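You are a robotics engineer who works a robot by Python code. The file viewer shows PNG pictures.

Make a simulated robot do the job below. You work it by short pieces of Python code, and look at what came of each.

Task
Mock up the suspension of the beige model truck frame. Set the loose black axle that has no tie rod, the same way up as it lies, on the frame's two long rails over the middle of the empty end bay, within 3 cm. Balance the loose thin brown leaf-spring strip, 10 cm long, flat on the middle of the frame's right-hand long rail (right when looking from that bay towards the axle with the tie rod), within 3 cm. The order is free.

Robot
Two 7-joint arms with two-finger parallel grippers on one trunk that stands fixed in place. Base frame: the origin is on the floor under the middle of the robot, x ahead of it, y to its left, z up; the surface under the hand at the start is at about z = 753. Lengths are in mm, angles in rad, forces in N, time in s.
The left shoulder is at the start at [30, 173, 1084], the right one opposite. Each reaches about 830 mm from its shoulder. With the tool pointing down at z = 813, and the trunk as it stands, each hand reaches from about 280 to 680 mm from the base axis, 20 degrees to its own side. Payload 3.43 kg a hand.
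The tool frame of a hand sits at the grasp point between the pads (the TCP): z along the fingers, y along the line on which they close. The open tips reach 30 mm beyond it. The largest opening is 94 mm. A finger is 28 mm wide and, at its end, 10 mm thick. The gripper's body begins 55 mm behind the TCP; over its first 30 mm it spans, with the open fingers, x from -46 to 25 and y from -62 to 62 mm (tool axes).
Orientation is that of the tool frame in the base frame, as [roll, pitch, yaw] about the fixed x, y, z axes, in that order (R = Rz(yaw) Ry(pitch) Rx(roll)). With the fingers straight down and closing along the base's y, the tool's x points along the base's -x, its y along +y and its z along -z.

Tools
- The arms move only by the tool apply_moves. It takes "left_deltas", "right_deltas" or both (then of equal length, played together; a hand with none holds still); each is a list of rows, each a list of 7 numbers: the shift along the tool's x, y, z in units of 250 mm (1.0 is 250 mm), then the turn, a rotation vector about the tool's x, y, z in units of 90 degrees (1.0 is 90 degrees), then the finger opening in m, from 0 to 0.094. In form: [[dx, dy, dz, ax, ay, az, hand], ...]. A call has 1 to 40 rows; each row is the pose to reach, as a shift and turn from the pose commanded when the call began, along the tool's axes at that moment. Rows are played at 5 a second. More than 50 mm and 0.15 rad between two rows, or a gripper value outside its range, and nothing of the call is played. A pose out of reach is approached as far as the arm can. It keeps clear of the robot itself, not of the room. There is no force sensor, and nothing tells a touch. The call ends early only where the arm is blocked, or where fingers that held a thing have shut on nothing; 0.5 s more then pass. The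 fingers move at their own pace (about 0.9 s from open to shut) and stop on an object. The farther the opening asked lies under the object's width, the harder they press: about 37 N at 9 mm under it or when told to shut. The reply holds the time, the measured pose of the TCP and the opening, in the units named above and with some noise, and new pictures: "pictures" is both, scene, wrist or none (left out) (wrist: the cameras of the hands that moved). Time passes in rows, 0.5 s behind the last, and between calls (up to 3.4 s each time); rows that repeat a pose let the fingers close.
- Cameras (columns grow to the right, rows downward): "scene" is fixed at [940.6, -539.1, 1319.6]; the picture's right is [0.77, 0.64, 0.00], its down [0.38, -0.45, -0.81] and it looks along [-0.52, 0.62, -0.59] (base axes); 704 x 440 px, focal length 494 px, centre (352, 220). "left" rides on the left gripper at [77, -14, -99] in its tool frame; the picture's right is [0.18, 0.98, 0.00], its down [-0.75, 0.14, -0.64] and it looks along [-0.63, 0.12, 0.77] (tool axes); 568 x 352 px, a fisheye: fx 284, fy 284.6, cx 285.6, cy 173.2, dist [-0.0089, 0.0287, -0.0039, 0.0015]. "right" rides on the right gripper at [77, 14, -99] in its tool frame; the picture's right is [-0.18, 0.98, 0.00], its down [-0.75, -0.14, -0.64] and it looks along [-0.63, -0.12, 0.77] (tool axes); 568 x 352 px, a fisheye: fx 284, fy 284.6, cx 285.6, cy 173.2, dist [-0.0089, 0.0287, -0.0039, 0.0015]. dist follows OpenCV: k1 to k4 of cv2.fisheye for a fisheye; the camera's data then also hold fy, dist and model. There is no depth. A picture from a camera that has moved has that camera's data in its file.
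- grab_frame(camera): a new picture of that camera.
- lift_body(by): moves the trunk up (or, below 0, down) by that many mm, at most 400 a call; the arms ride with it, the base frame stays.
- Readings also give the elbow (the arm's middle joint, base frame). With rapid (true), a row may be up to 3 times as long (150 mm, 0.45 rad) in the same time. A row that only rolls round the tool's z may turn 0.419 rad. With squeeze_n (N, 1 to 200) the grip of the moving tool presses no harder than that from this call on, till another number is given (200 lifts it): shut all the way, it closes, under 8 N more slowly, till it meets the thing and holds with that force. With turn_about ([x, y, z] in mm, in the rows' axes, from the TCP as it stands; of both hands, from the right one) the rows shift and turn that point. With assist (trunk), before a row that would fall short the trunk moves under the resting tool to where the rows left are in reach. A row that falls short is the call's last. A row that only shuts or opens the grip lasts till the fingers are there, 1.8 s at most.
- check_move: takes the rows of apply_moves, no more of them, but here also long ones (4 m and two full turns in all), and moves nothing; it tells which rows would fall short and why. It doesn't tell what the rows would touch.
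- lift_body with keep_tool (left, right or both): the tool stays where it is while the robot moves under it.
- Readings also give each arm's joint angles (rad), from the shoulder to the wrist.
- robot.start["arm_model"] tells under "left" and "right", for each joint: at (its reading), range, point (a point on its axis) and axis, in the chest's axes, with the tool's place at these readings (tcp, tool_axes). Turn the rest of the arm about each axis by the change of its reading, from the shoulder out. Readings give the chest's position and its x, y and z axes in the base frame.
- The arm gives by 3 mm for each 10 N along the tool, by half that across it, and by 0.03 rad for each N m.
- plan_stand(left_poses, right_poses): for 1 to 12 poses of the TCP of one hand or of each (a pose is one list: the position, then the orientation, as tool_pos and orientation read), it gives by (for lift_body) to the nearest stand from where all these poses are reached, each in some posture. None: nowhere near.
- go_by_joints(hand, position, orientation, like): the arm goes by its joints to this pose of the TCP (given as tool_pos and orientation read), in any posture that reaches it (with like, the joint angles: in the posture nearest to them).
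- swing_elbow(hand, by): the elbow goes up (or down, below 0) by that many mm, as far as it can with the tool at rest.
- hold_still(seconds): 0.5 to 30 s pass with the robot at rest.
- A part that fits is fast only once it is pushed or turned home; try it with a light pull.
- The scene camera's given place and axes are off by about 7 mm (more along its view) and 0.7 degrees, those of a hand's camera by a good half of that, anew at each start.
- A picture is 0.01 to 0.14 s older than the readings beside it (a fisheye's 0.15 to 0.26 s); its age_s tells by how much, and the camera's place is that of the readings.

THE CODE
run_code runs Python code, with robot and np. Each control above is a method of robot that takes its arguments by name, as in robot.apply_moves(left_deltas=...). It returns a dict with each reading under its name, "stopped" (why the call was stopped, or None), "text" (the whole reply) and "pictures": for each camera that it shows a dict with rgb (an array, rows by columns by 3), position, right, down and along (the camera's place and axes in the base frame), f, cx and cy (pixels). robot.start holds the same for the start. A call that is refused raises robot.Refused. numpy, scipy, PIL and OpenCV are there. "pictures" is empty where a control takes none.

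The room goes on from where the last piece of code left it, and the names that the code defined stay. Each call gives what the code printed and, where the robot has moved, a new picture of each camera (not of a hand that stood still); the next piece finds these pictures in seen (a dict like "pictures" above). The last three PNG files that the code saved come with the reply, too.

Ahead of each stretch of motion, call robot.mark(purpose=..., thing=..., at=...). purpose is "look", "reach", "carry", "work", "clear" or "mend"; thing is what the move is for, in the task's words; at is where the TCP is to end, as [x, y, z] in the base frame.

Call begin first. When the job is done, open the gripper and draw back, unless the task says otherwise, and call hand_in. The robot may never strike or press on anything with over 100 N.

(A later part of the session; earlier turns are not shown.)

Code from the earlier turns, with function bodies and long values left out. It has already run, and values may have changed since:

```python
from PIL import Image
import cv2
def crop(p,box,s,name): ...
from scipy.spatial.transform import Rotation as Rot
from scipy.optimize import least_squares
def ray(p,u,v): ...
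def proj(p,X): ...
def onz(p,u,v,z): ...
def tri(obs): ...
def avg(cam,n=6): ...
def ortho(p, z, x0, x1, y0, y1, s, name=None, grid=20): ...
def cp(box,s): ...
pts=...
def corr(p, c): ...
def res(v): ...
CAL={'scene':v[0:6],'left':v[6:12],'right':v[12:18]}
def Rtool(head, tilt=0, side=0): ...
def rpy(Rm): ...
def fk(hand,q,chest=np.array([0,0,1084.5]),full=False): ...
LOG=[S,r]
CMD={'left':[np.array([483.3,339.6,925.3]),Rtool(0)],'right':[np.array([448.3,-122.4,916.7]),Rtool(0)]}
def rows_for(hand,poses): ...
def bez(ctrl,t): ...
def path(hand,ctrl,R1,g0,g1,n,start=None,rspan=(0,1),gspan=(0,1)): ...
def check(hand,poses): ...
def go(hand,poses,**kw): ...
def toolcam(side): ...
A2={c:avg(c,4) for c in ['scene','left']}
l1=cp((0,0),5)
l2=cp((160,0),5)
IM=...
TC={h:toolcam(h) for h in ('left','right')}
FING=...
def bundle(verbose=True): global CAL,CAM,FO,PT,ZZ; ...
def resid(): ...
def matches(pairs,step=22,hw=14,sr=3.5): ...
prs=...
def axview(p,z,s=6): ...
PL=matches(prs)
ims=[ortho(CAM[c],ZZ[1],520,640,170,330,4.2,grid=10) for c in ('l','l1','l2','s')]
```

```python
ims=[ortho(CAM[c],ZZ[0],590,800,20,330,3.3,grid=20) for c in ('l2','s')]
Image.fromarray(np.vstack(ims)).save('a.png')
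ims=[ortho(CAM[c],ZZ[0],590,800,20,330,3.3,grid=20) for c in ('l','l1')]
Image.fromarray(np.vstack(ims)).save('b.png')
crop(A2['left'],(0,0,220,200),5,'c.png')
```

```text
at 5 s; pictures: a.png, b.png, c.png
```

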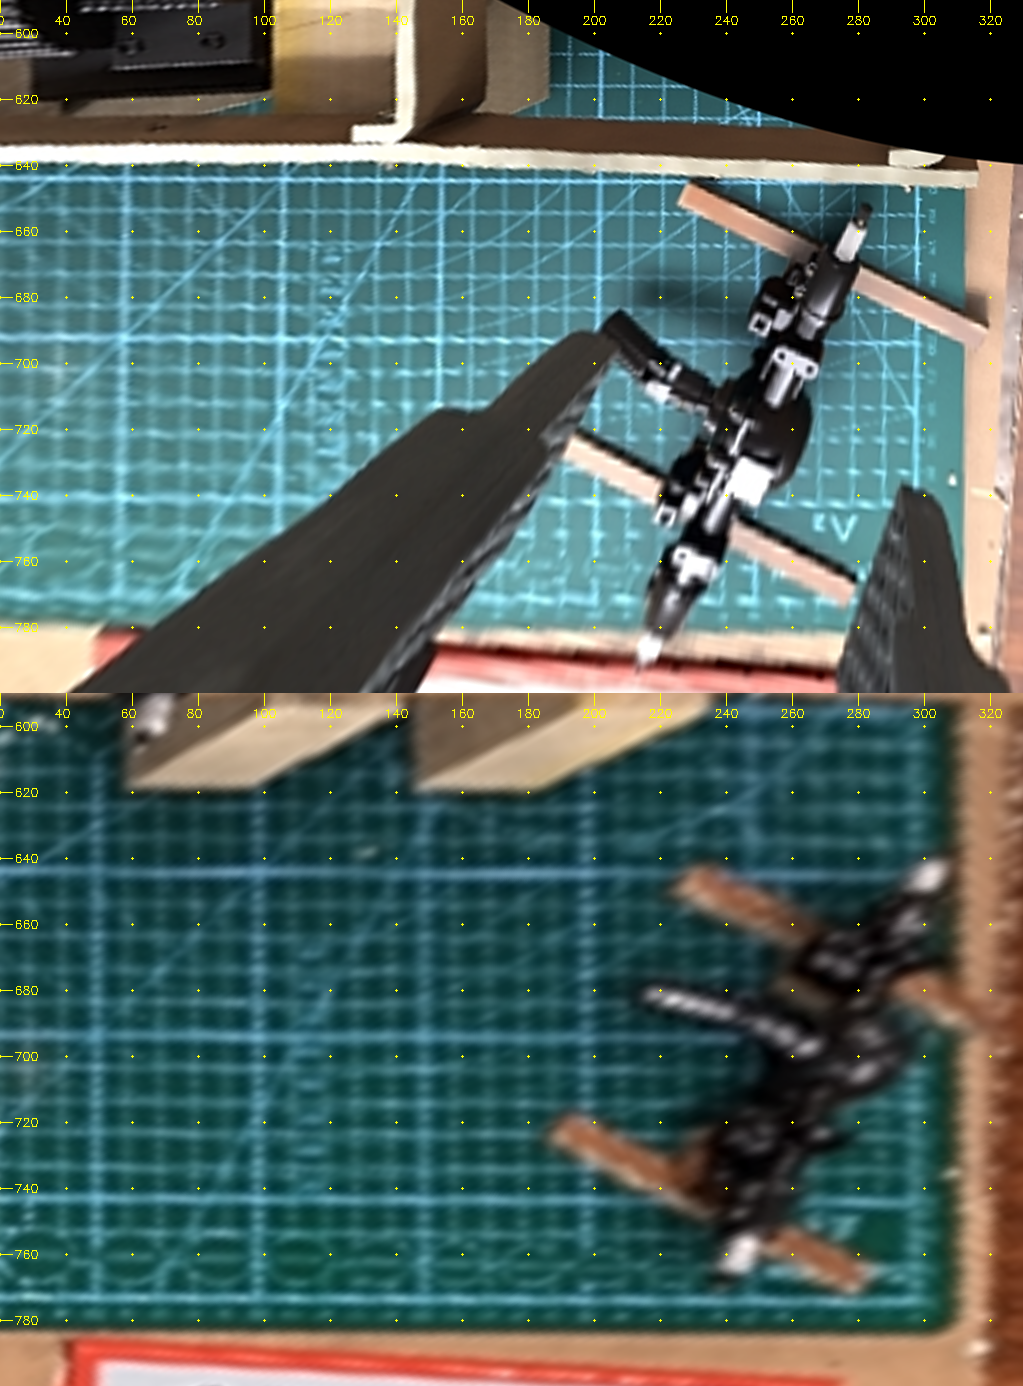

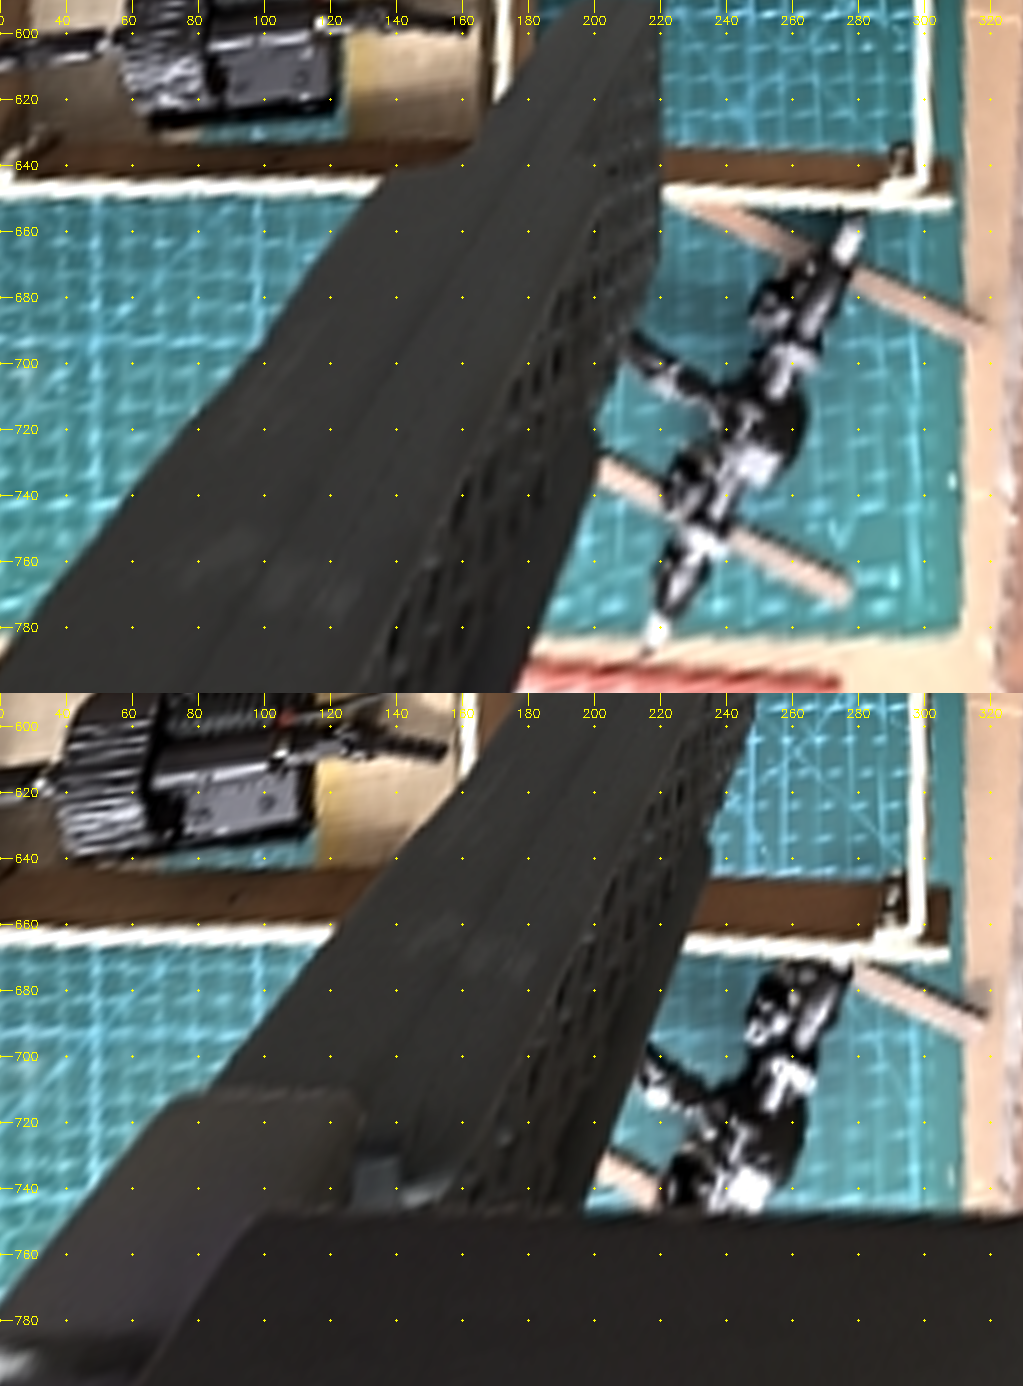

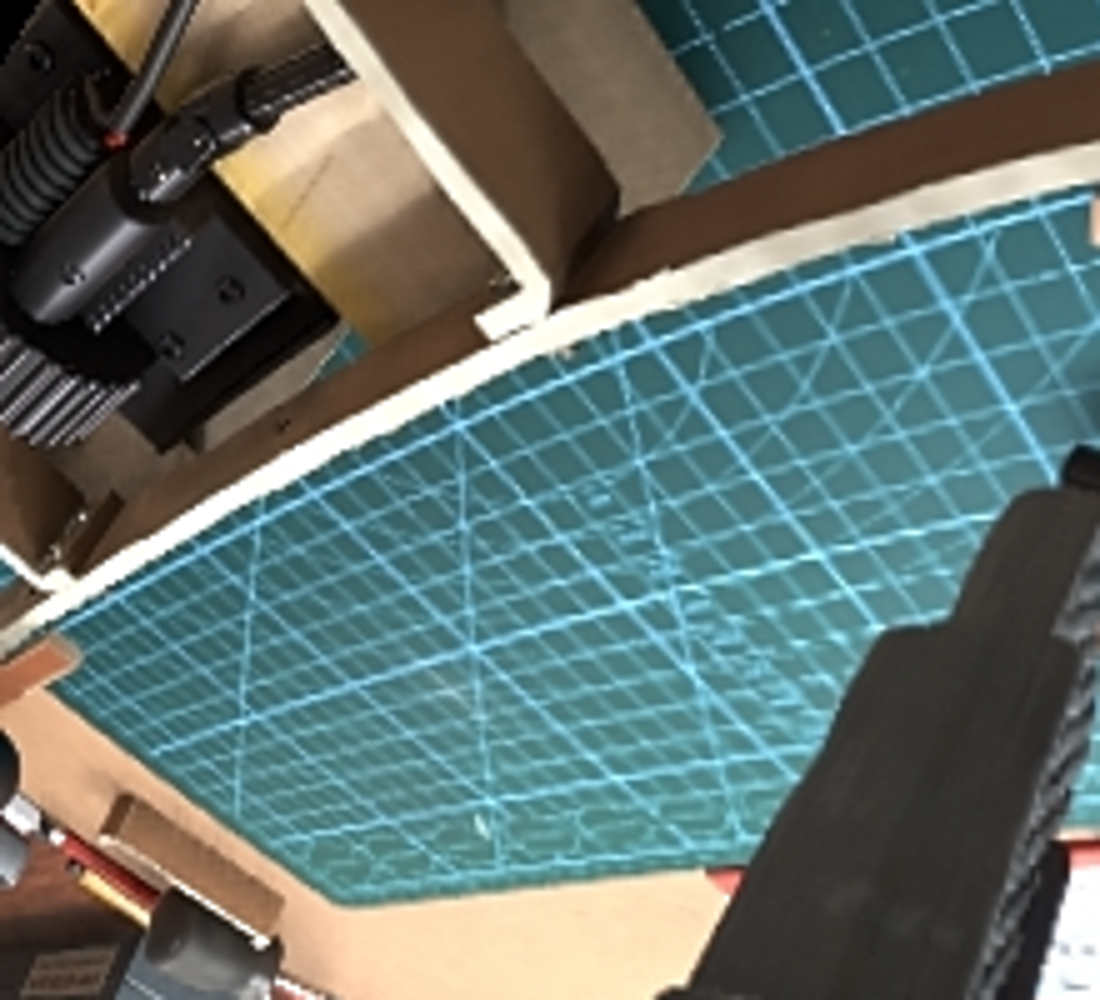

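```python
def fromortho(k,c,r,x0=590,y0=20,s=3.3): return tuple(proj(CAM[k],[x0+r/s,y0+c/s,ZZ[0]]))
pts['mA']=dict(l2=l1(473,649),s=fromortho('s',98,1035-693),l=fromortho('l',96,342),l1=fromortho('l1',96,1035-693))
pts['mB']=dict(l2=fromortho('l2',283,180),s=fromortho('s',259,873-693))
pts['mC']=dict(l2=fromortho('l2',598,181),s=fromortho('s',587,874-693))
pts['mD']=dict(l2=fromortho('l2',440,339),s=fromortho('s',424,1037-693))
pts['mE']=dict(l2=fromortho('l2',282,497),s=fromortho('s',259,1199-693))
pts['cr2']=dict(l2=l2(1020,587),l=fromortho('l',952,481))
def o2(k,c,r): return tuple(proj(CAM[k],[520+r/4.2,170+c/4.2,ZZ[1]]))
import inspect
def bundle(verbose=True):
    global CAL,CAM,PT,ZZ,FO,SOL
    keys=list(IM); names=list(pts); nk=len(keys)
    X0=np.array([tri([(corr(IM[c][1],CAL[IM[c][0]]),*uv) for c,uv in pts[k].items()])[0] for k in names])
    idx={'scene':0,'left':6,'right':12}
    def cams(v):
        return {k:corr(IM[k][1],v[idx[IM[k][0]]:idx[IM[k][0]]+6]+(0 if IM[k][0]=='scene' else v[24+6*i:30+6*i])) for i,k in enumerate(keys)}
    def res(v):
        cs=cams(v); zm,zr,zy=v[18:21]; fo=v[21:24]
        X=v[24+6*nk:].reshape(-1,3); r=[]
        for k,x in zip(names,X):
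            for c,uv in pts[k].items(): r+=list((proj(cs[c],x)-uv)/(1.2 if k[:2]=='cm' else 0.7))
            if k[0]=='m' or k[:2]=='cm': r.append((x[2]-zm)/0.2)
            if k[:3] in('nea','far'): r.append((x[2]-zr)/0.3)
            if k[0]=='y': r.append((x[2]-zy)/0.2)
        tc={h:corr(TC[h],v[idx[h]:idx[h]+6]) for h in TC}
        for h,uv,Xf in FING:
            Xf=np.array(Xf,float)+fo*np.sign(Xf)
            r+=list((proj(tc[h],Xf)-uv)/1.2)
        for a,da,b,uvb,w in PL:
            p=cs[a]; d=da@np.stack([p['right'],p['down'],p['along']])
            Xp=p['position']+d*((zm-p['position'][2])/d[:,2:3])
            r+=list(((proj(cs[b],Xp)-uvb)*w*2).ravel())
        r+=list(v[0:3]/np.array([6,6,10]))+list(v[3:6]/0.012)
        for i in (6,12): r+=list(v[i:i+3]/3)+list(v[i+3:i+6]/0.006)
        r+=list((v[24:24+6*nk].reshape(-1,6)/np.array([.6,.6,.6,.001,.001,.001])).ravel())
        r+=[(zy-752)/3,(zm-zy-2)/1.5]+list(fo/np.array([1,1,.5]))
        return np.array(r)
    s=least_squares(res,np.r_[CAL['scene'],CAL['left'],CAL['right'],ZZ,0,0,0,np.zeros(6*nk),X0.ravel()],x_scale='jac',loss='soft_l1',f_scale=2,max_nfev=40)
    SOL=s; v=s.x; CAL={'scene':v[0:6],'left':v[6:12],'right':v[12:18]}; CAM=cams(v); ZZ=v[18:21]; FO=v[21:24]
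    PT=dict(zip(names,v[24+6*nk:].reshape(-1,3)))
    sd=np.sqrt(np.diag(np.linalg.pinv(s.jac.T@s.jac)))
    print(v[:18].reshape(3,6).round(4),ZZ.round(2),sd[18:21].round(2),FO.round(2),round(s.cost,1),len(s.fun))
    print(dict(zip(keys,v[24:24+6*nk].reshape(-1,6)[:,:3].round(1).tolist())))
    if verbose: print({k:x.round(1).tolist() for k,x in PT.items()})
PL=[m for m in PL if m[0]!='l2']; bundle(False); resid(); PL=matches(prs); bundle(); resid(); PL=matches(prs)
```

```text
[[ 1.1278 10.0829 -0.388  -0.0078  0.0088  0.0071]
 [ 2.1048 -1.5033  3.3355 -0.0013  0.0043 -0.003 ]
 [ 3.6719 -1.6918 -1.0695 -0.0014  0.0026 -0.0002]] [755.2  809.68 753.51] [1.3  1.35 1.39] [-0.64  0.39 -0.17] 46.3 562
{'s': [0.0, -0.0, 0.0], 'l': [0.1, 0.0, 0.3], 'r': [-0.3, -0.7, -0.5], 'l1': [-0.0, -0.2, 0.6], 'r1': [-0.1, 0.5, 0.7], 'l2': [0.2, 0.7, -1.3]}
sp0b {'s': [0.1, 0.1], 'l': [-1.7, 0.3], 'r': [0.1, 0.5], 'l2': [0.4, -0.4]}
l1 l 29 [ 0.06 -0.05] [0.21 0.2 ]
l2 l 4 [ 1.39 -2.25] [0.94 1.43]
l2 l1 1 [0.08 0.3 ] [0. 0.]
l r 17 [0.02 0.06] [0.17 0.24]
r1 r 13 [0.08 0.01] [0.19 0.22]
l2 r 3 [1.7  1.25] [0.83 1.86]
l r1 5 [-0.03  0.08] [0.09 0.18]
l1 r 16 [0.03 0.08] [0.27 0.18]
l2 s 22 [ 1.33 -1.55] [0.54 1.63]
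r s 25 [ 0.05 -0.12] [0.23 0.21]
l s 31 [-0.06  0.22] [0.14 0.28]
[[-1.2005  8.9331 -0.9416 -0.01    0.012   0.0062]
 [ 1.4419 -1.6109  2.9167 -0.0032  0.0081 -0.0006]
 [ 3.5924 -2.2057 -0.1816 -0.0027  0.0032  0.001 ]] [754.27 808.86 752.51] [1.3  1.35 1.37] [-0.65  0.38 -0.15] 81.6 624
{'s': [0.0, -0.0, 0.0], 'l': [-0.1, 0.3, 0.1], 'r': [-0.4, -1.2, -0.3], 'l1': [0.1, -0.1, 0.5], 'r1': [0.0, 0.2, 0.9], 'l2': [0.1, 1.0, -0.8]}
{'near+': [543.4, 313.0, 808.8], 'far+': [617.4, 311.1, 808.9], 'near-': [538.8, -84.1, 808.8], 'far-': [614.6, -84.1, 808.8], 'ax0': [655.8, 279.3, 769.3], 'ax1': [767.5, 224.2, 769.7], 'sp1a': [724.2, 186.2, 757.1], 'sp1b': [770.7, 278.6, 757.7], 'sp0b': [693.4, 317.8, 756.5], 'st0': [573.9, -225.9, 752.6], 'st1': [670.5, -263.3, 754.4], 'y0': [505.9, -148.3, 752.5], 'y1': [569.1, -150.9, 752.5], 'y2': [566.1, -254.9, 752.5], 'y3': [501.8, -252.0, 752.5], 'crumb': [626.0, 350.8, 749.8], 'sp0a': [649.1, 226.1, 756.6], 'shaft': [685.3, 206.5, 761.1], 'cm-+': [485.5, 310.8, 754.3], 'cm++': [784.4, 313.3, 754.3], 'cm--': [485.8, -133.1, 754.2], 'cm+-': [785.1, -135.5, 754.3], 'mstar': [546.0, 198.2, 754.3], 'mg-+': [495.3, 298.2, 754.3], 'mg--': [495.6, -120.4, 754.3], 'mg+-': [776.4, -121.7, 754.2], 'mA': [695.8, 50.0, 754.3], 'mB': [646.3, 100.8, 754.2], 'mC': [646.6, 198.7, 754.3], 'mD': [696.0, 149.6, 754.3], 'mE': [745.4, 100.2, 754.2], 'cr2': [739.0, 309.2, 754.9]}
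sp0b {'s': [0.1, 0.1], 'l': [-1.8, 0.4], 'r': [0.1, 0.8], 'l2': [0.4, -0.6]}
l1 l 29 [0.02 0.01] [0.22 0.18]
l2 l 9 [ 0.49 -2.54] [0.49 1.04]
l2 l1 4 [ 0.69 -0.61] [0.61 2.63]
l r 16 [ 0.   -0.03] [0.14 0.3 ]
r1 r 13 [ 0.04 -0.01] [0.18 0.23]
l2 r 3 [0.88 1.42] [1.   1.38]
l r1 5 [0.01 0.06] [0.16 0.28]
l1 r 17 [0.01 0.02] [0.32 0.27]
l2 s 32 [ 0.4  -0.92] [0.43 1.73]
r s 24 [0.04 0.05] [0.24 0.32]
l s 30 [-0.17  0.41] [0.16 0.51]
at 5 s; pictures: none, as the robot has not moved
```

```python
def gridpts(p,z,ox,oy,win=12,thr=0.45):
    # local phase of the 10 mm grid -> (model point, pixel) pairs
    s=3; x0,y0=ox-5,oy-425
    im=ortho(p,z,x0,ox+285,y0,oy+5,s,grid=0).astype(np.float32)
    b=cv2.GaussianBlur(im,(0,0),2); m=((b[...,1]>b[...,0]*1.15+4)&(b[...,1]>30)).astype(np.uint8)
    m=cv2.erode(m,np.ones((9,9),np.uint8))
    g=np.log(im[...,2]+im[...,1]+30); g=g-cv2.GaussianBlur(g*m,(0,0),12)/(cv2.GaussianBlur(m.astype(np.float32),(0,0),12)+1e-6)
    out=[]; t=np.arange(-45,45)/s
    for i in range(1,28,2):
        for j in range(1,42,2):
            r_=int((5+10*i)*s); c_=int((5+10*j)*s); sl=(slice(r_-45,r_+45),slice(c_-45,c_+45))
            if m[sl].mean()<.995: continue
            d=[];q=[]
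            for ax in (1,0):
                pr=g[sl].mean(ax); pr=pr-pr.mean(); sh=np.arange(-5,5,.05)
                T=np.exp(-.5*(((t[None]-sh[:,None]+5)%10-5)/1.0)**2); T-=T.mean(1,keepdims=True)
                cc=T@pr/np.linalg.norm(T,axis=1)/np.linalg.norm(pr); d.append(sh[cc.argmax()]); q.append(cc.max())
            if min(q)>thr:
                X=np.array([x0+r_/s,y0+c_/s,z]); out.append((X,proj(p,X+[d[0],d[1],0]),d))
    return [np.array(a) for a in zip(*out)]
OX,OY,Z0=495.7,298.6,753.0
def pnp(p,X,uv,intr=False):
    def mk(v):
        q=corr(p,v[:6])
        if intr:
            q['f']=p['f']*(1+v[6])
            if 'fy' in p: q['fy']=p['fy']*(1+v[6])
        return q
    s=least_squares(lambda v:(proj(mk(v),X)-uv).ravel(),np.zeros(7 if intr else 6),loss='soft_l1',f_scale=.4,x_scale='jac')
    return mk(s.x),s.x,np.median(np.abs(s.fun))
def gm(i,j): return [OX+10*i,OY-10*j,Z0]
G={k:CAM[k] for k in CAM}
X=np.array([gm(20,25),gm(15,20),gm(15,10),gm(20,15),gm(25,20),gm(15,0),gm(20,0)])
uv=np.array([pts[k]['l2'] for k in ['mA','mB','mC','mD','mE']]+[l2(868,80),proj(CAM['l2'],[696,298.6,754.3])])
G['l2']=pnp(CAM['l2'],X,uv)[0]
GP={}
for k in G:
    if k!='l2': G[k]=dict(G[k],position=G[k]['position']-[0,0,ZZ[0]-Z0])
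    for it in range(3):
        X,uv,d=gridpts(G[k],Z0,OX,OY); G[k],_,e=pnp(G[k],X,uv)
    GP[k]=(X,uv)
    q,vv,e2=pnp(G[k],X,uv,True)
    p=IM[k][1]; M=np.stack([p['right'],p['down'],p['along']],1); M2=np.stack([G[k][a] for a in('right','down','along')],1)
    print(k,len(X),'med res',e.round(2),'dpos',(G[k]['position']-p['position']).round(1),'incam',(M.T@(G[k]['position']-p['position'])).round(1),Rot.from_matrix(M.T@M2).as_rotvec().round(4),'| f',vv[6].round(4),e2.round(2),(q['position']-p['position']).round(1))
```

```text
s 133 med res 0.04 dpos [ 9.1 -5.4 -8.4] incam [ 3.6 12.6 -3.1] [-0.007   0.0056  0.0067] | f 0.0026 0.04 [ 9.6 -6.8 -7. ]
l 63 med res 0.04 dpos [ 1.3  4.1 -4.6] incam [ 3.8 -1.4  4.8] [ 0.0015  0.003  -0.0023] | f -0.0038 0.03 [ 2.   3.4 -5.9]
r 56 med res 0.04 dpos [-2.3  2.  -1.2] incam [ 1.6 -2.8 -0.7] [-0.0006  0.0046  0.0002] | f 0.0037 0.04 [-3.1  1.6  0.3]
l1 41 med res 0.05 dpos [ 0.8  3.4 -5.7] incam [ 3.3 -2.6  5.3] [-0.0009  0.004  -0.0047] | f 0.0002 0.05 [ 0.7  3.5 -5.7]
r1 29 med res 0.04 dpos [-0.4  2.3 -1.3] incam [ 2.1 -1.5  0.5] [-0.0001  0.0035 -0.0007] | f 0.0027 0.04 [-1.   1.9 -0.6]
l2 69 med res 0.03 dpos [ 1.3  3.  -0.7] incam [ 3.3 -0.2  0.6] [ 0.0052  0.007  -0.0117] | f -0.0045 0.03 [ 1.8  2.1 -1.3]
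at 5 s; pictures: none, as the robot has not moved
```

```python
PT={}
for k,o in pts.items():
    X0=tri([(G[c],*uv) for c,uv in o.items()])[0]
    s=least_squares(lambda X:np.concatenate([proj(G[c],X)-uv for c,uv in o.items()]),X0); PT[k]=s.x
    if k[0]!='m' and k[:2]!='cm': print(k,s.x.round(1),np.abs(s.fun).max().round(1))
def camM(p): 
    M=np.stack([p['right'],p['down'],p['along']],1); U,_,Vt=np.linalg.svd(M); return U@Vt
HE={}
for h,rot in (('left',[0.002,0.0045,-0.005]),('right',[-0.0004,0.004,0])):
    def f(v):
        c=corr(TC[h],v[:6])
        return np.concatenate([proj(c,[np.sign(X[0])*v[6],X[1],30])-uv for hh,uv,X in FING if hh==h]+[(v[3:6]-rot)/0.003])
    s=least_squares(f,np.r_[np.zeros(6),13],x_scale='jac'); HE[h]=corr(TC[h],s.x[:6]); print(h,s.x.round(4),HE[h]['position'].round(1),s.fun.round(1))
def truetool(h,p):
    Rm=camM(p)@camM(HE[h]).T; return p['position']-Rm@HE[h]['position'],Rm
def offs(h,p,r):
    t,Rm=truetool(h,p); Rr=Rot.from_euler('xyz',r[h+'_orientation']).as_matrix()
    return (t-r[h+'_tool_pos']).round(1),Rot.from_matrix(Rm@Rr.T).as_rotvec().round(4)
for k,h,r_ in (('l','left',LOG[0]),('l1','left',LOG[1]),('l2','left',LOG[2]),('r','right',LOG[0]),('r1','right',LOG[1])):
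    print(k,offs(h,G[k],r_),'fk',(fk(h,r_[h+'_joint angles'],np.array(r_['chest position']))[0]-r_[h+'_tool_pos']).round(1))
Image.fromarray(np.hstack([axview(G['l2'],PT['ax0'][2]),axview(G['l'],PT['ax0'][2])])).save('a.png')
Image.fromarray(np.hstack([axview(G['s'],755.5),axview(G['l2'],755.5)])).save('b.png')
ims=[ortho(G[c],807.5,520,640,170,330,4.2,grid=10) for c in ('l','l1','l2','s')]
Image.fromarray(np.vstack([np.hstack(ims[:2]),np.hstack(ims[2:4])])).save('c.png')
```

```text
near+ [542.8 313.7 807.4] 0.6
far+ [616.2 312.5 808.3] 0.3
near- [539.1 -85.3 807.7] 0.6
far- [615.2 -85.1 807.6] 0.5
ax0 [654.9 280.2 767.6] 0.6
ax1 [767.2 224.9 767.7] 0.5
sp1a [723.8 185.7 756.1] 0.0
sp1b [770.  279.6 755.4] 0.7
sp0b [692.3 319.1 754.4] 1.2
st0 [ 574.4 -227.5  751.3] 0.3
st1 [ 671.7 -264.5  752.9] 0.2
y0 [ 505.9 -149.7  751.3] 0.4
y1 [ 569.4 -152.2  751.2] 0.3
y2 [ 566.7 -256.4  751.6] 0.5
y3 [ 502.1 -253.6  751.2] 0.0
crumb [624.8 351.  748.8] 0.2
sp0a [648.  226.1 755. ] 0.5
shaft [684.7 206.6 759.6] 0.9
cr2 [738.2 310.4 752.4] 0.2
left [ 2.0247 -1.4852  5.5695  0.0017  0.0044 -0.003  12.9577] [ 75.  -11.6 -93.8] [ 0.1  0.2 -0.  -2.   0.2 -0.7  0.2 -0.   0.2  0.1 -0.3  0.4 -0.5  2.1 -0.1 -0.   0.7]
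right [ 3.5833 -1.6885 -0.7939 -0.0004  0.0043 -0.001  13.5668] [ 78.1  17.9 -98.5] [-0.5  0.2  0.6  0.2 -0.5  0.   0.5 -0.4 -0.   0.1 -0.3]
l (array([-0.7, -2.1,  1.6]), array([-0.0005, -0.0003, -0.0014])) fk [ 1.6 -0.3  0.6]
l1 (array([-0.6, -1.3,  1. ]), array([-0.0005,  0.0002, -0.0016])) fk [0.9 0.3 0.8]
l2 (array([-3.3, -0.3,  3.8]), array([-0.0018,  0.0053,  0.0028])) fk [ 0.7 -0.   0.7]
r (array([ 0.3, -1.6,  1.3]), array([ 0.0009, -0.0004, -0.0008])) fk [ 2.1 -0.3  2. ]
r1 (array([-0.5, -1. ,  0.1]), array([ 0.0007,  0.0003, -0.0008])) fk [0.2 0.3 0.2]
at 5 s; pictures: a.png, b.png, c.png
```

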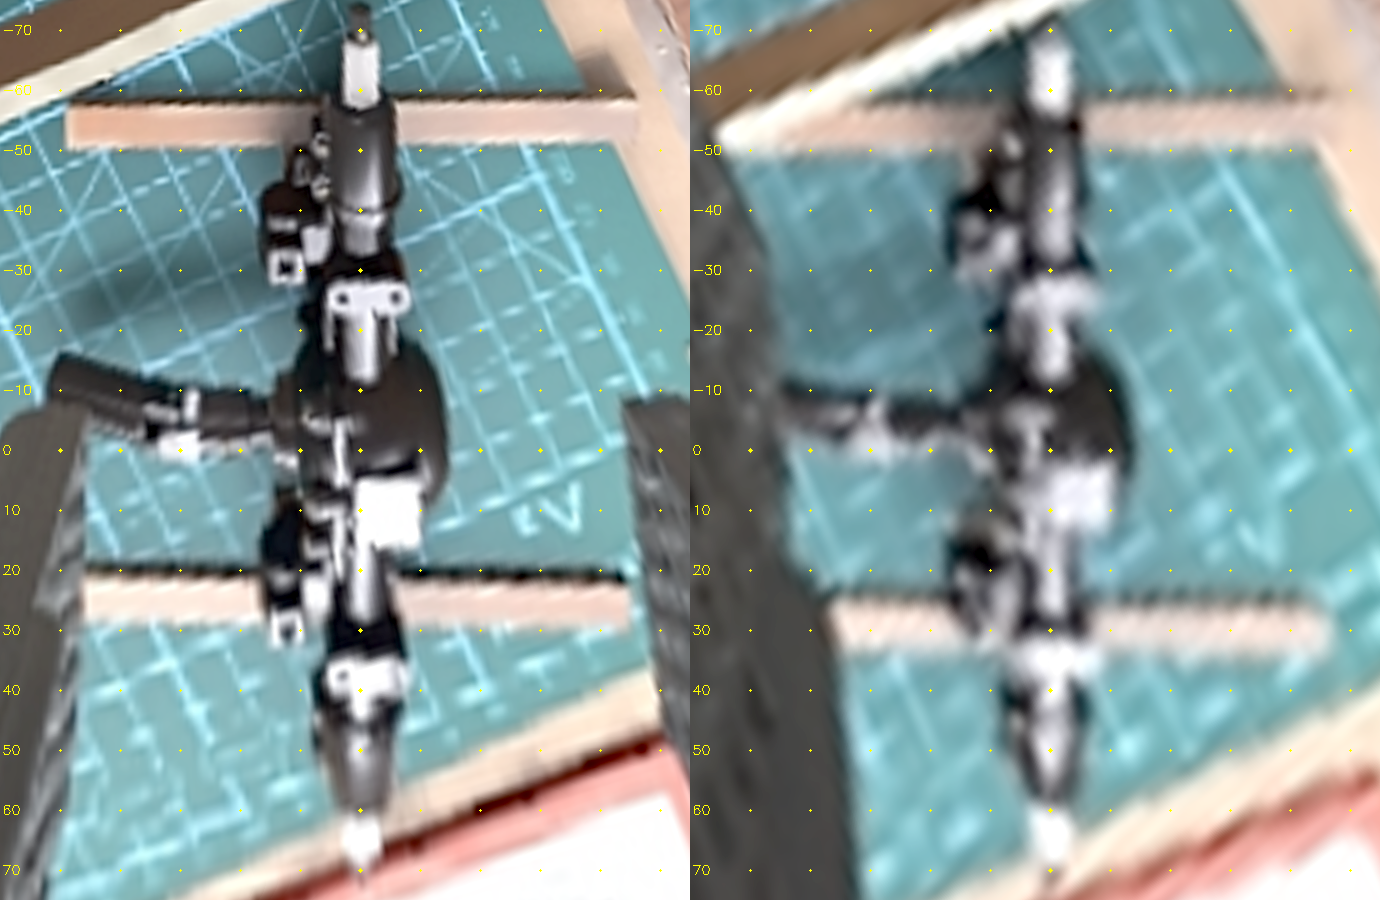

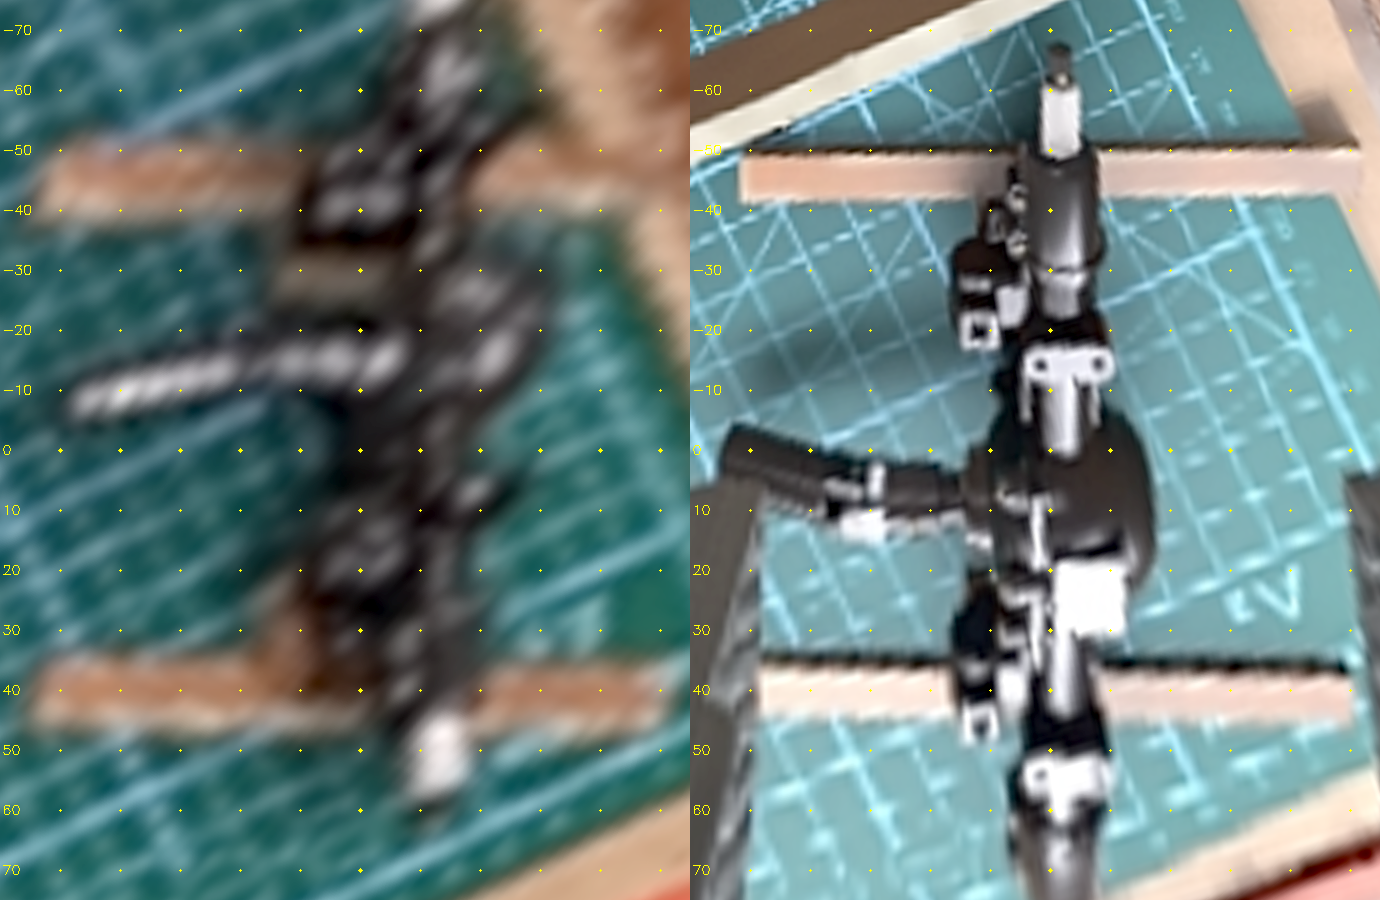

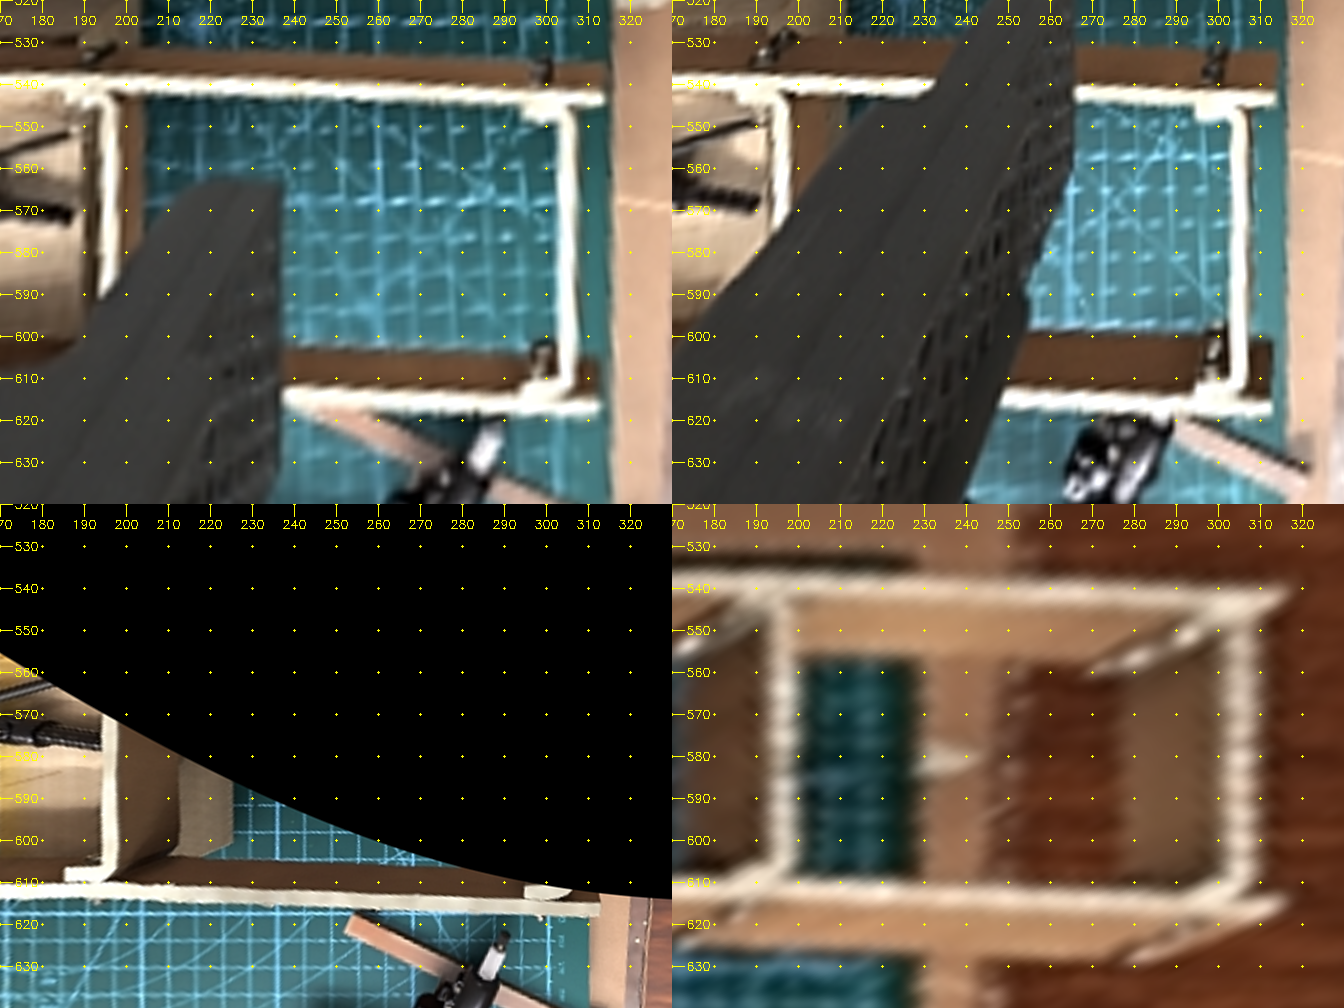

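```python
def reg(p,init,it=3,verbose=True):
    q=dict(init); q['rgb']=p['rgb']
    for _ in range(it):
        X,uv,d=gridpts(q,Z0,OX,OY); q,_,e=pnp(q,X,uv)
    if verbose: print('grid',len(X),e.round(3))
    return q
n=avg('left',2); print(n['position'],A2['left']['position'],n['age_s'])
q=reg(n,G['l2']); print(q['position'],G['l2']['position'])
print(truetool('left',q)[0]-CMD['left'][0])
print(np.abs(n['rgb'].astype(int)-A2['left']['rgb']).mean())
```

```text
[565.1 300.3 907. ] [565.1 300.3 907. ] 0.233
grid 68 0.035
[566.40397256 303.32671743 906.30243747] [566.39376661 303.34224701 906.31397712]
[-1.96226933  0.32736915  3.06670236]
2.347064393939394
at 5 s; pictures: none, as the robot has not moved
```

```python
axc=(PT['ax0']+PT['ax1'])/2; au=PT['ax1']-PT['ax0']; au[2]=0; au/=np.linalg.norm(au); av=np.array([-au[1],au[0],0])
hd=np.degrees(np.arctan2(au[1],au[0])); print(axc,hd)
OFF={}
def setoff(h,p):
    t,Rm=truetool(h,p); OFF[h]=(t-CMD[h][0],Rm@CMD[h][1].T)
    print('true tcp',t.round(2),'tip',(t+30*Rm[:,2]).round(2),'off',OFF[h][0].round(2),Rot.from_matrix(OFF[h][1]).as_rotvec().round(4))
    return t,Rm
def tocmd(h,t,Rm): return t-OFF[h][0],OFF[h][1].T@Rm
setoff('left',G['l2'])
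Rg=Rtool(hd,19.6); tip=axc-26*au-4*av; tip[2]=761.5
pc,Rc=tocmd('left',tip-30*Rg[:,2],Rg)
robot.mark(purpose='reach',thing='loose black axle without tie rod',at=[float(x) for x in pc])
r=go('left',path('left',[pc],Rc,60,44,6))
A3={c:avg(c,3) for c in ['scene','left']}
def predict(h,p):
    t=CMD[h][0]+OFF[h][0]; Rm=OFF[h][1]@CMD[h][1]
    q=dict(p); q['position']=t+Rm@HE[h]['position']; q['right'],q['down'],q['along']=(Rm@camM(HE[h])).T
    return q
crop(A3['left'],(160,0,420,240),5,'a.png')
G['l3']=reg(A3['left'],predict('left',A3['left'])); t,Rm=setoff('left',G['l3']); print('want tip',tip)
crop(A3['scene'],(440,120,580,250),8,'b.png')
```

```text
[711.07564726 252.53383268 767.63227197] -26.212863411357848
true tcp [663.44 269.34 843.25] tip [672.5  264.83 815.01] off [-1.97  0.34  3.08] [-0.0027  0.0069  0.0075]
time: 6.0
left_tool_pos: [677.6, 264.3, 788.6]
left_orientation: [3.138, 0.349, 2.674]
left_grip_width: 44.9
left_joint angles: [0.246, 1.124, 0.136, 0.805, -0.309, 0.888, -0.574]
left_elbow: [326.5, 277.1, 1063.1]
right_tool_pos: [448.8, -122.5, 916.8]
right_orientation: [-3.141, 0.001, 3.141]
right_grip_width: 94.0
right_joint angles: [-0.309, 0.468, -0.11, 1.794, -0.353, 0.988, 0.419]
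right_elbow: [201.6, -217.8, 1257.3]
left joints allow a turn about the tool's z of: [2.618, -4.014]
trunk travel left (down, up): [-101.0, 309.0]
chest position: [-0.1, 0.2, 985.4]
chest axes: [[1.0, 0.0, 0.0007], [0.0, 1.0, 0.0001], [-0.0007, -0.0001, 1.0]]
err [-1.3 -0.2  1.9] [-0.0027 -0.0007 -0.0014]
grid 52 1.086
true tcp [675.38 252.84 781.04] tip [685.18 248.24 753.06] off [ -3.54 -11.69  -5.65] [-0.0171 -0.0161  0.0345]
want tip [685.98267827 260.42958517 761.5       ]
at 6 s; pictures: scene, left, a.png, b.png
```

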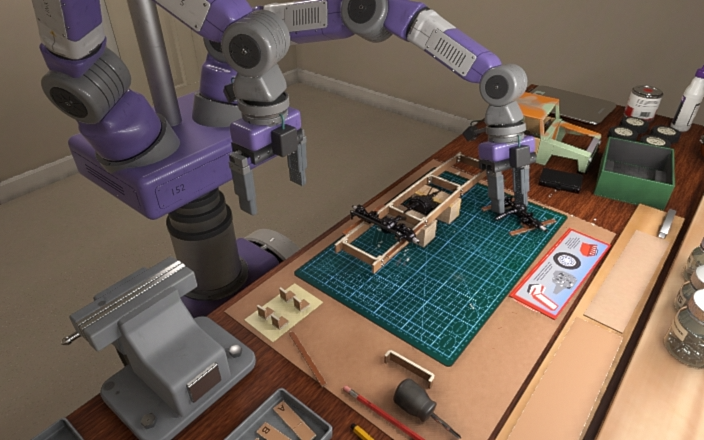

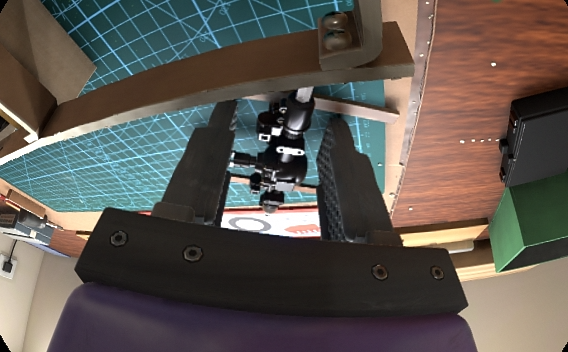

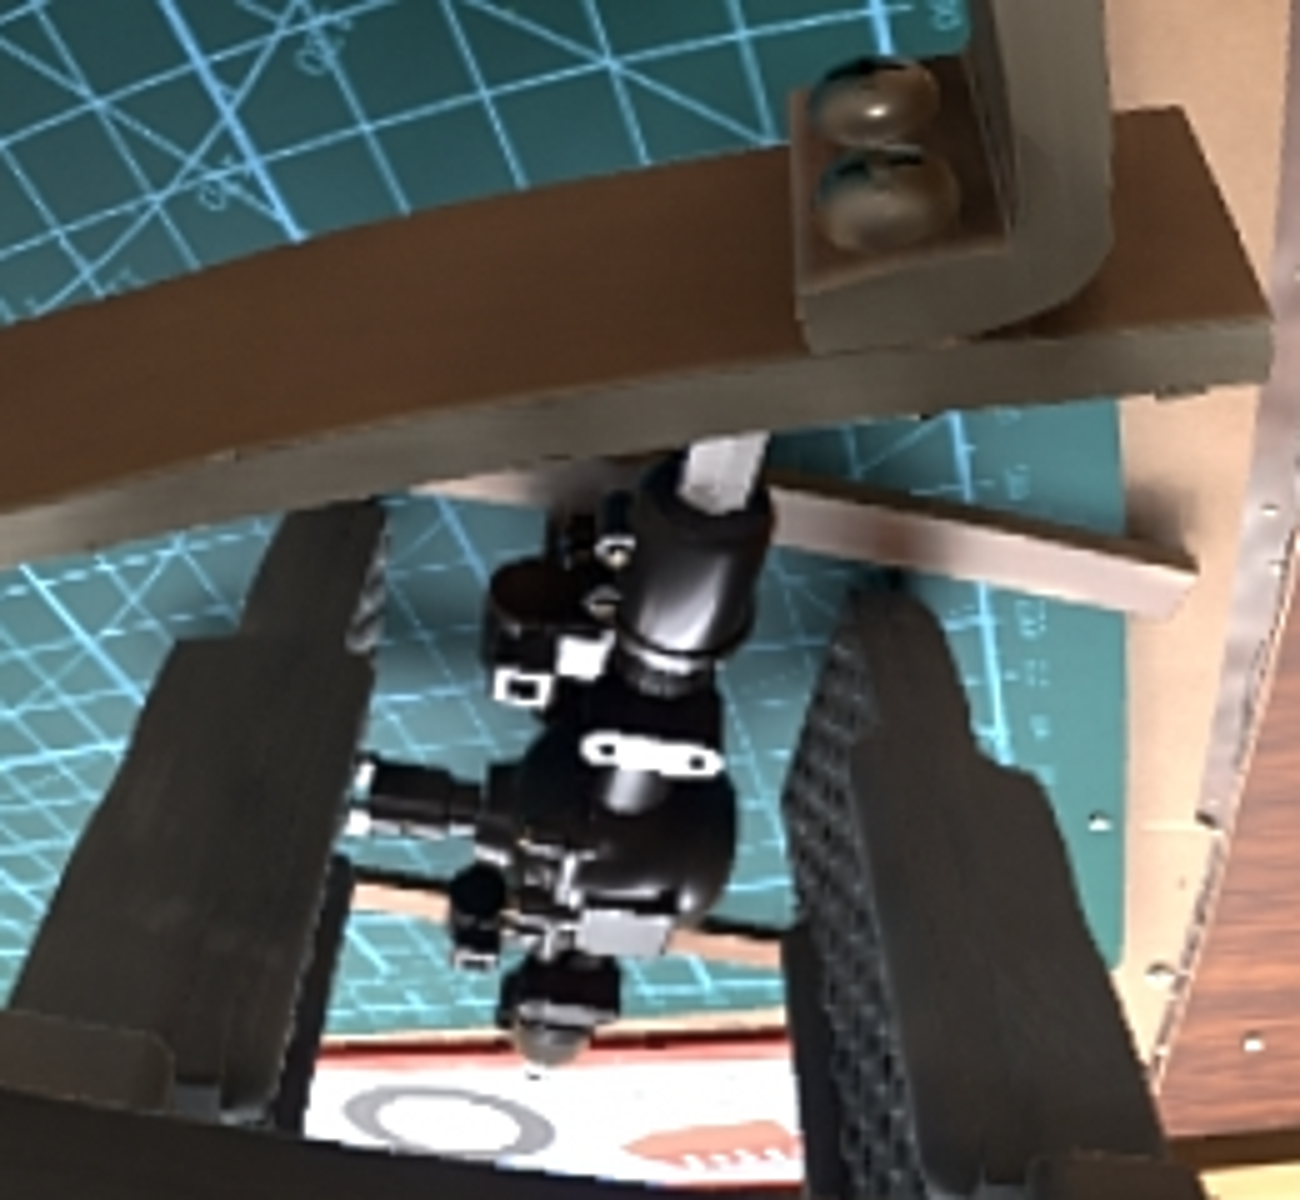

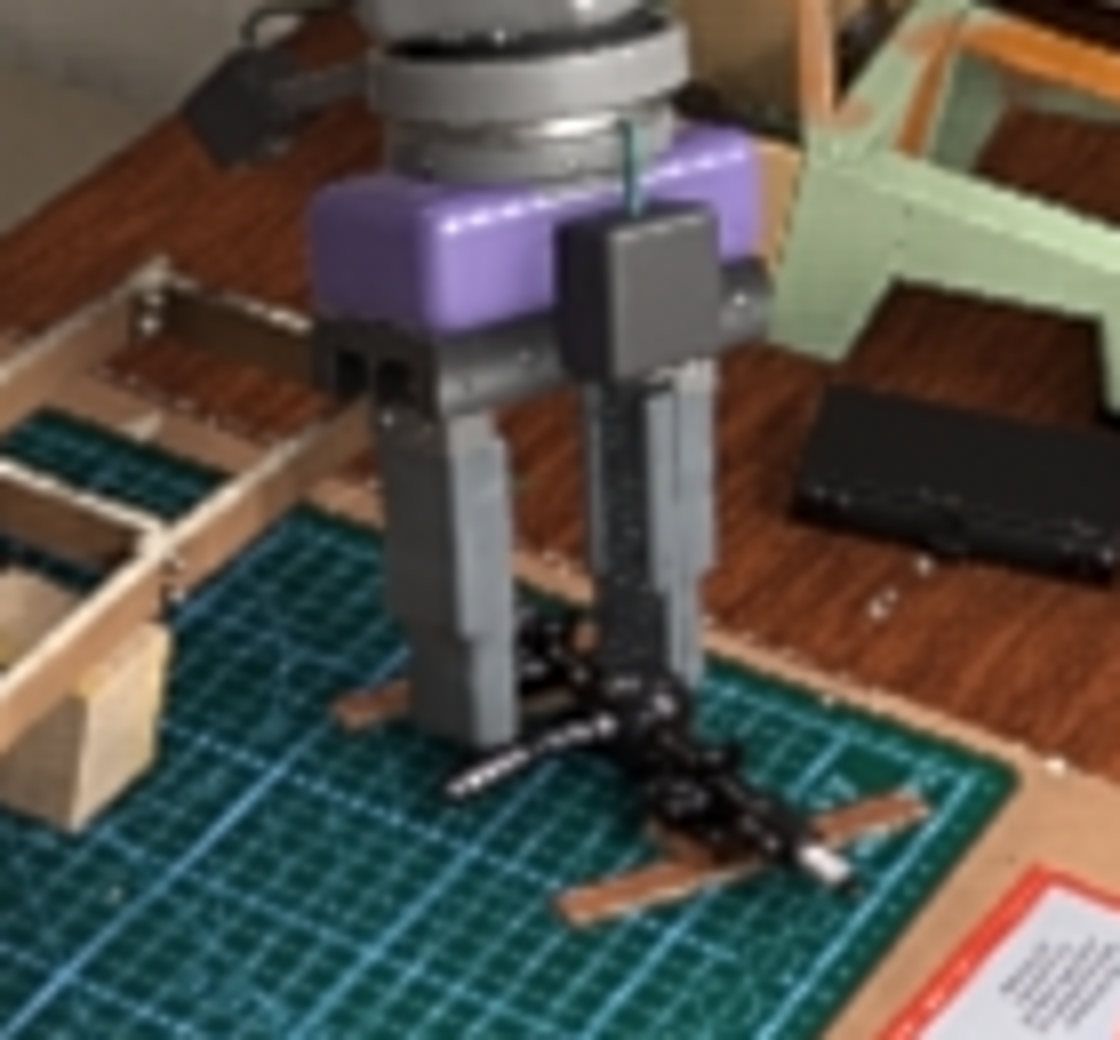

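```python
def gridscore(p):
    # pixel-space score: how well bright mat pixels fall on model lines
    im=p['rgb'].astype(np.float32); b=cv2.GaussianBlur(im,(0,0),1.5)
    m=cv2.erode(((b[...,1]>b[...,0]*1.15+4)&(b[...,1]>30)&(b[...,2]>b[...,1]*.75)).astype(np.uint8),np.ones((7,7),np.uint8))
    g=np.log(im[...,2]+im[...,1]+30); g=g-cv2.GaussianBlur(g*m,(0,0),5)/(cv2.GaussianBlur(m.astype(np.float32),(0,0),5)+1e-6)
    vv,uu=np.nonzero(m); k=np.random.RandomState(0).permutation(len(vv))[:12000]; vv,uu=vv[k],uu[k]
    x=(uu-p['cx'])/p['f'];y=(vv-p['cy'])/p['fy'];td=np.hypot(x,y);th=td.copy();kk=p['dist']
    for _ in range(15): th=td/(1+kk[0]*th**2+kk[1]*th**4+kk[2]*th**6+kk[3]*th**8)
    d=np.stack([x*np.sin(th)/td,y*np.sin(th)/td,np.cos(th)],1)@camM(p).T
    w=g[vv,uu]; w=w-w.mean(); best=[]
    sh=np.arange(-9,9,.25)
    for dz in np.arange(-9,9,.5):
        X=p['position']+d*((Z0-p['position'][2]-dz)/d[:,2:3]); o=[];tot=0
        for a,O in ((0,OX),(1,OY)):
            e=X[None,:,a]+sh[:,None]-O
            sc_=(np.exp(-.5*(((e+5)%10-5)/.9)**2)+np.exp(-.5*(((e+25)%50-25)/1.1)**2))@w
            o.append(sh[sc_.argmax()]); tot+=sc_.max()
        best.append((tot,o[0],o[1],dz))
    return np.array(max(best)[1:])
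def reg2(h,p):
    Rm=camM(p)@camM(TC[h]).T; t=p['position']-Rm@TC[h]['position']
    q=dict(p); q['position']=t+Rm@HE[h]['position']; q['right'],q['down'],q['along']=(Rm@camM(HE[h])).T
    d=gridscore(q); print('coarse',d); q['position']=q['position']+d
    return reg(p,q)
G['l3']=reg2('left',A3['left']); t,Rm=setoff('left',G['l3']); print('want tip',tip)
q=reg2('left',seen['left']); setoff('left',q); print(seen['left']['age_s'],seen['left']['position'],A3['left']['position'])
tt=t+30*Rm[:,2]-axc; print(tt@au,tt@av)
```

```text
coarse [-2.   1.5  1. ]
grid 54 0.059
true tcp [675.65 264.68 789.09] tip [684.78 260.1  760.88] off [-3.28  0.15  2.4 ] [-0.0032  0.0012 -0.0061]
want tip [685.98267827 260.42958517 761.5       ]
coarse [-1.75  1.5   1.  ]
grid 54 0.054
true tcp [675.69 264.66 789.06] tip [684.82 260.07 760.85] off [-3.24  0.13  2.37] [-0.0033  0.0012 -0.0062]
0.22 [576.2 298.1 855.3] [576.2 298.1 855.3]
-26.932324075579167 -4.825988896214019
at 6 s; pictures: none, as the robot has not moved
```

```python
r=go('left',[(CMD['left'][0],CMD['left'][1],0)],squeeze_n=30)
A4={c:avg(c,3) for c in ['scene','left']}
G['l4']=reg2('left',A4['left']); t4,R4=setoff('left',G['l4'])
crop(A4['left'],(160,0,420,240),5,'a.png')
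crop(A4['scene'],(440,120,580,250),8,'b.png')
Image.fromarray(np.hstack([axview(G['l3'],755.5),axview(G['l4'],755.5)])).save('c.png')
```

```text
time: 7.4
left_tool_pos: [677.9, 260.9, 789.9]
left_orientation: [3.138, 0.351, 2.669]
left_grip_width: 22.1
left_joint angles: [0.244, 1.126, 0.138, 0.801, -0.307, 0.89, -0.576]
left_elbow: [330.2, 275.0, 1060.0]
right_tool_pos: [449.0, -122.6, 916.6]
right_orientation: [-3.141, 0.0, 3.141]
right_grip_width: 94.0
right_joint angles: [-0.309, 0.468, -0.11, 1.794, -0.353, 0.988, 0.419]
right_elbow: [202.3, -219.5, 1256.9]
left joints allow a turn about the tool's z of: [2.618, -4.014]
trunk travel left (down, up): [-101.0, 309.0]
chest position: [-0.0, 0.1, 985.3]
chest axes: [[1.0, 0.0, 0.0006], [0.0, 1.0, 0.0003], [-0.0006, -0.0003, 1.0]]
err [-1.  -3.6  3.2] [-0.0036 -0.0025 -0.0064]
coarse [-3.   1.5  0. ]
grid 62 0.048
true tcp [675.6  262.26 788.94] tip [684.83 257.66 760.77] off [-3.32 -2.27  2.26] [-0.0038 -0.0021 -0.0053]
at 7 s; pictures: scene, left, a.png, b.png, c.png
```

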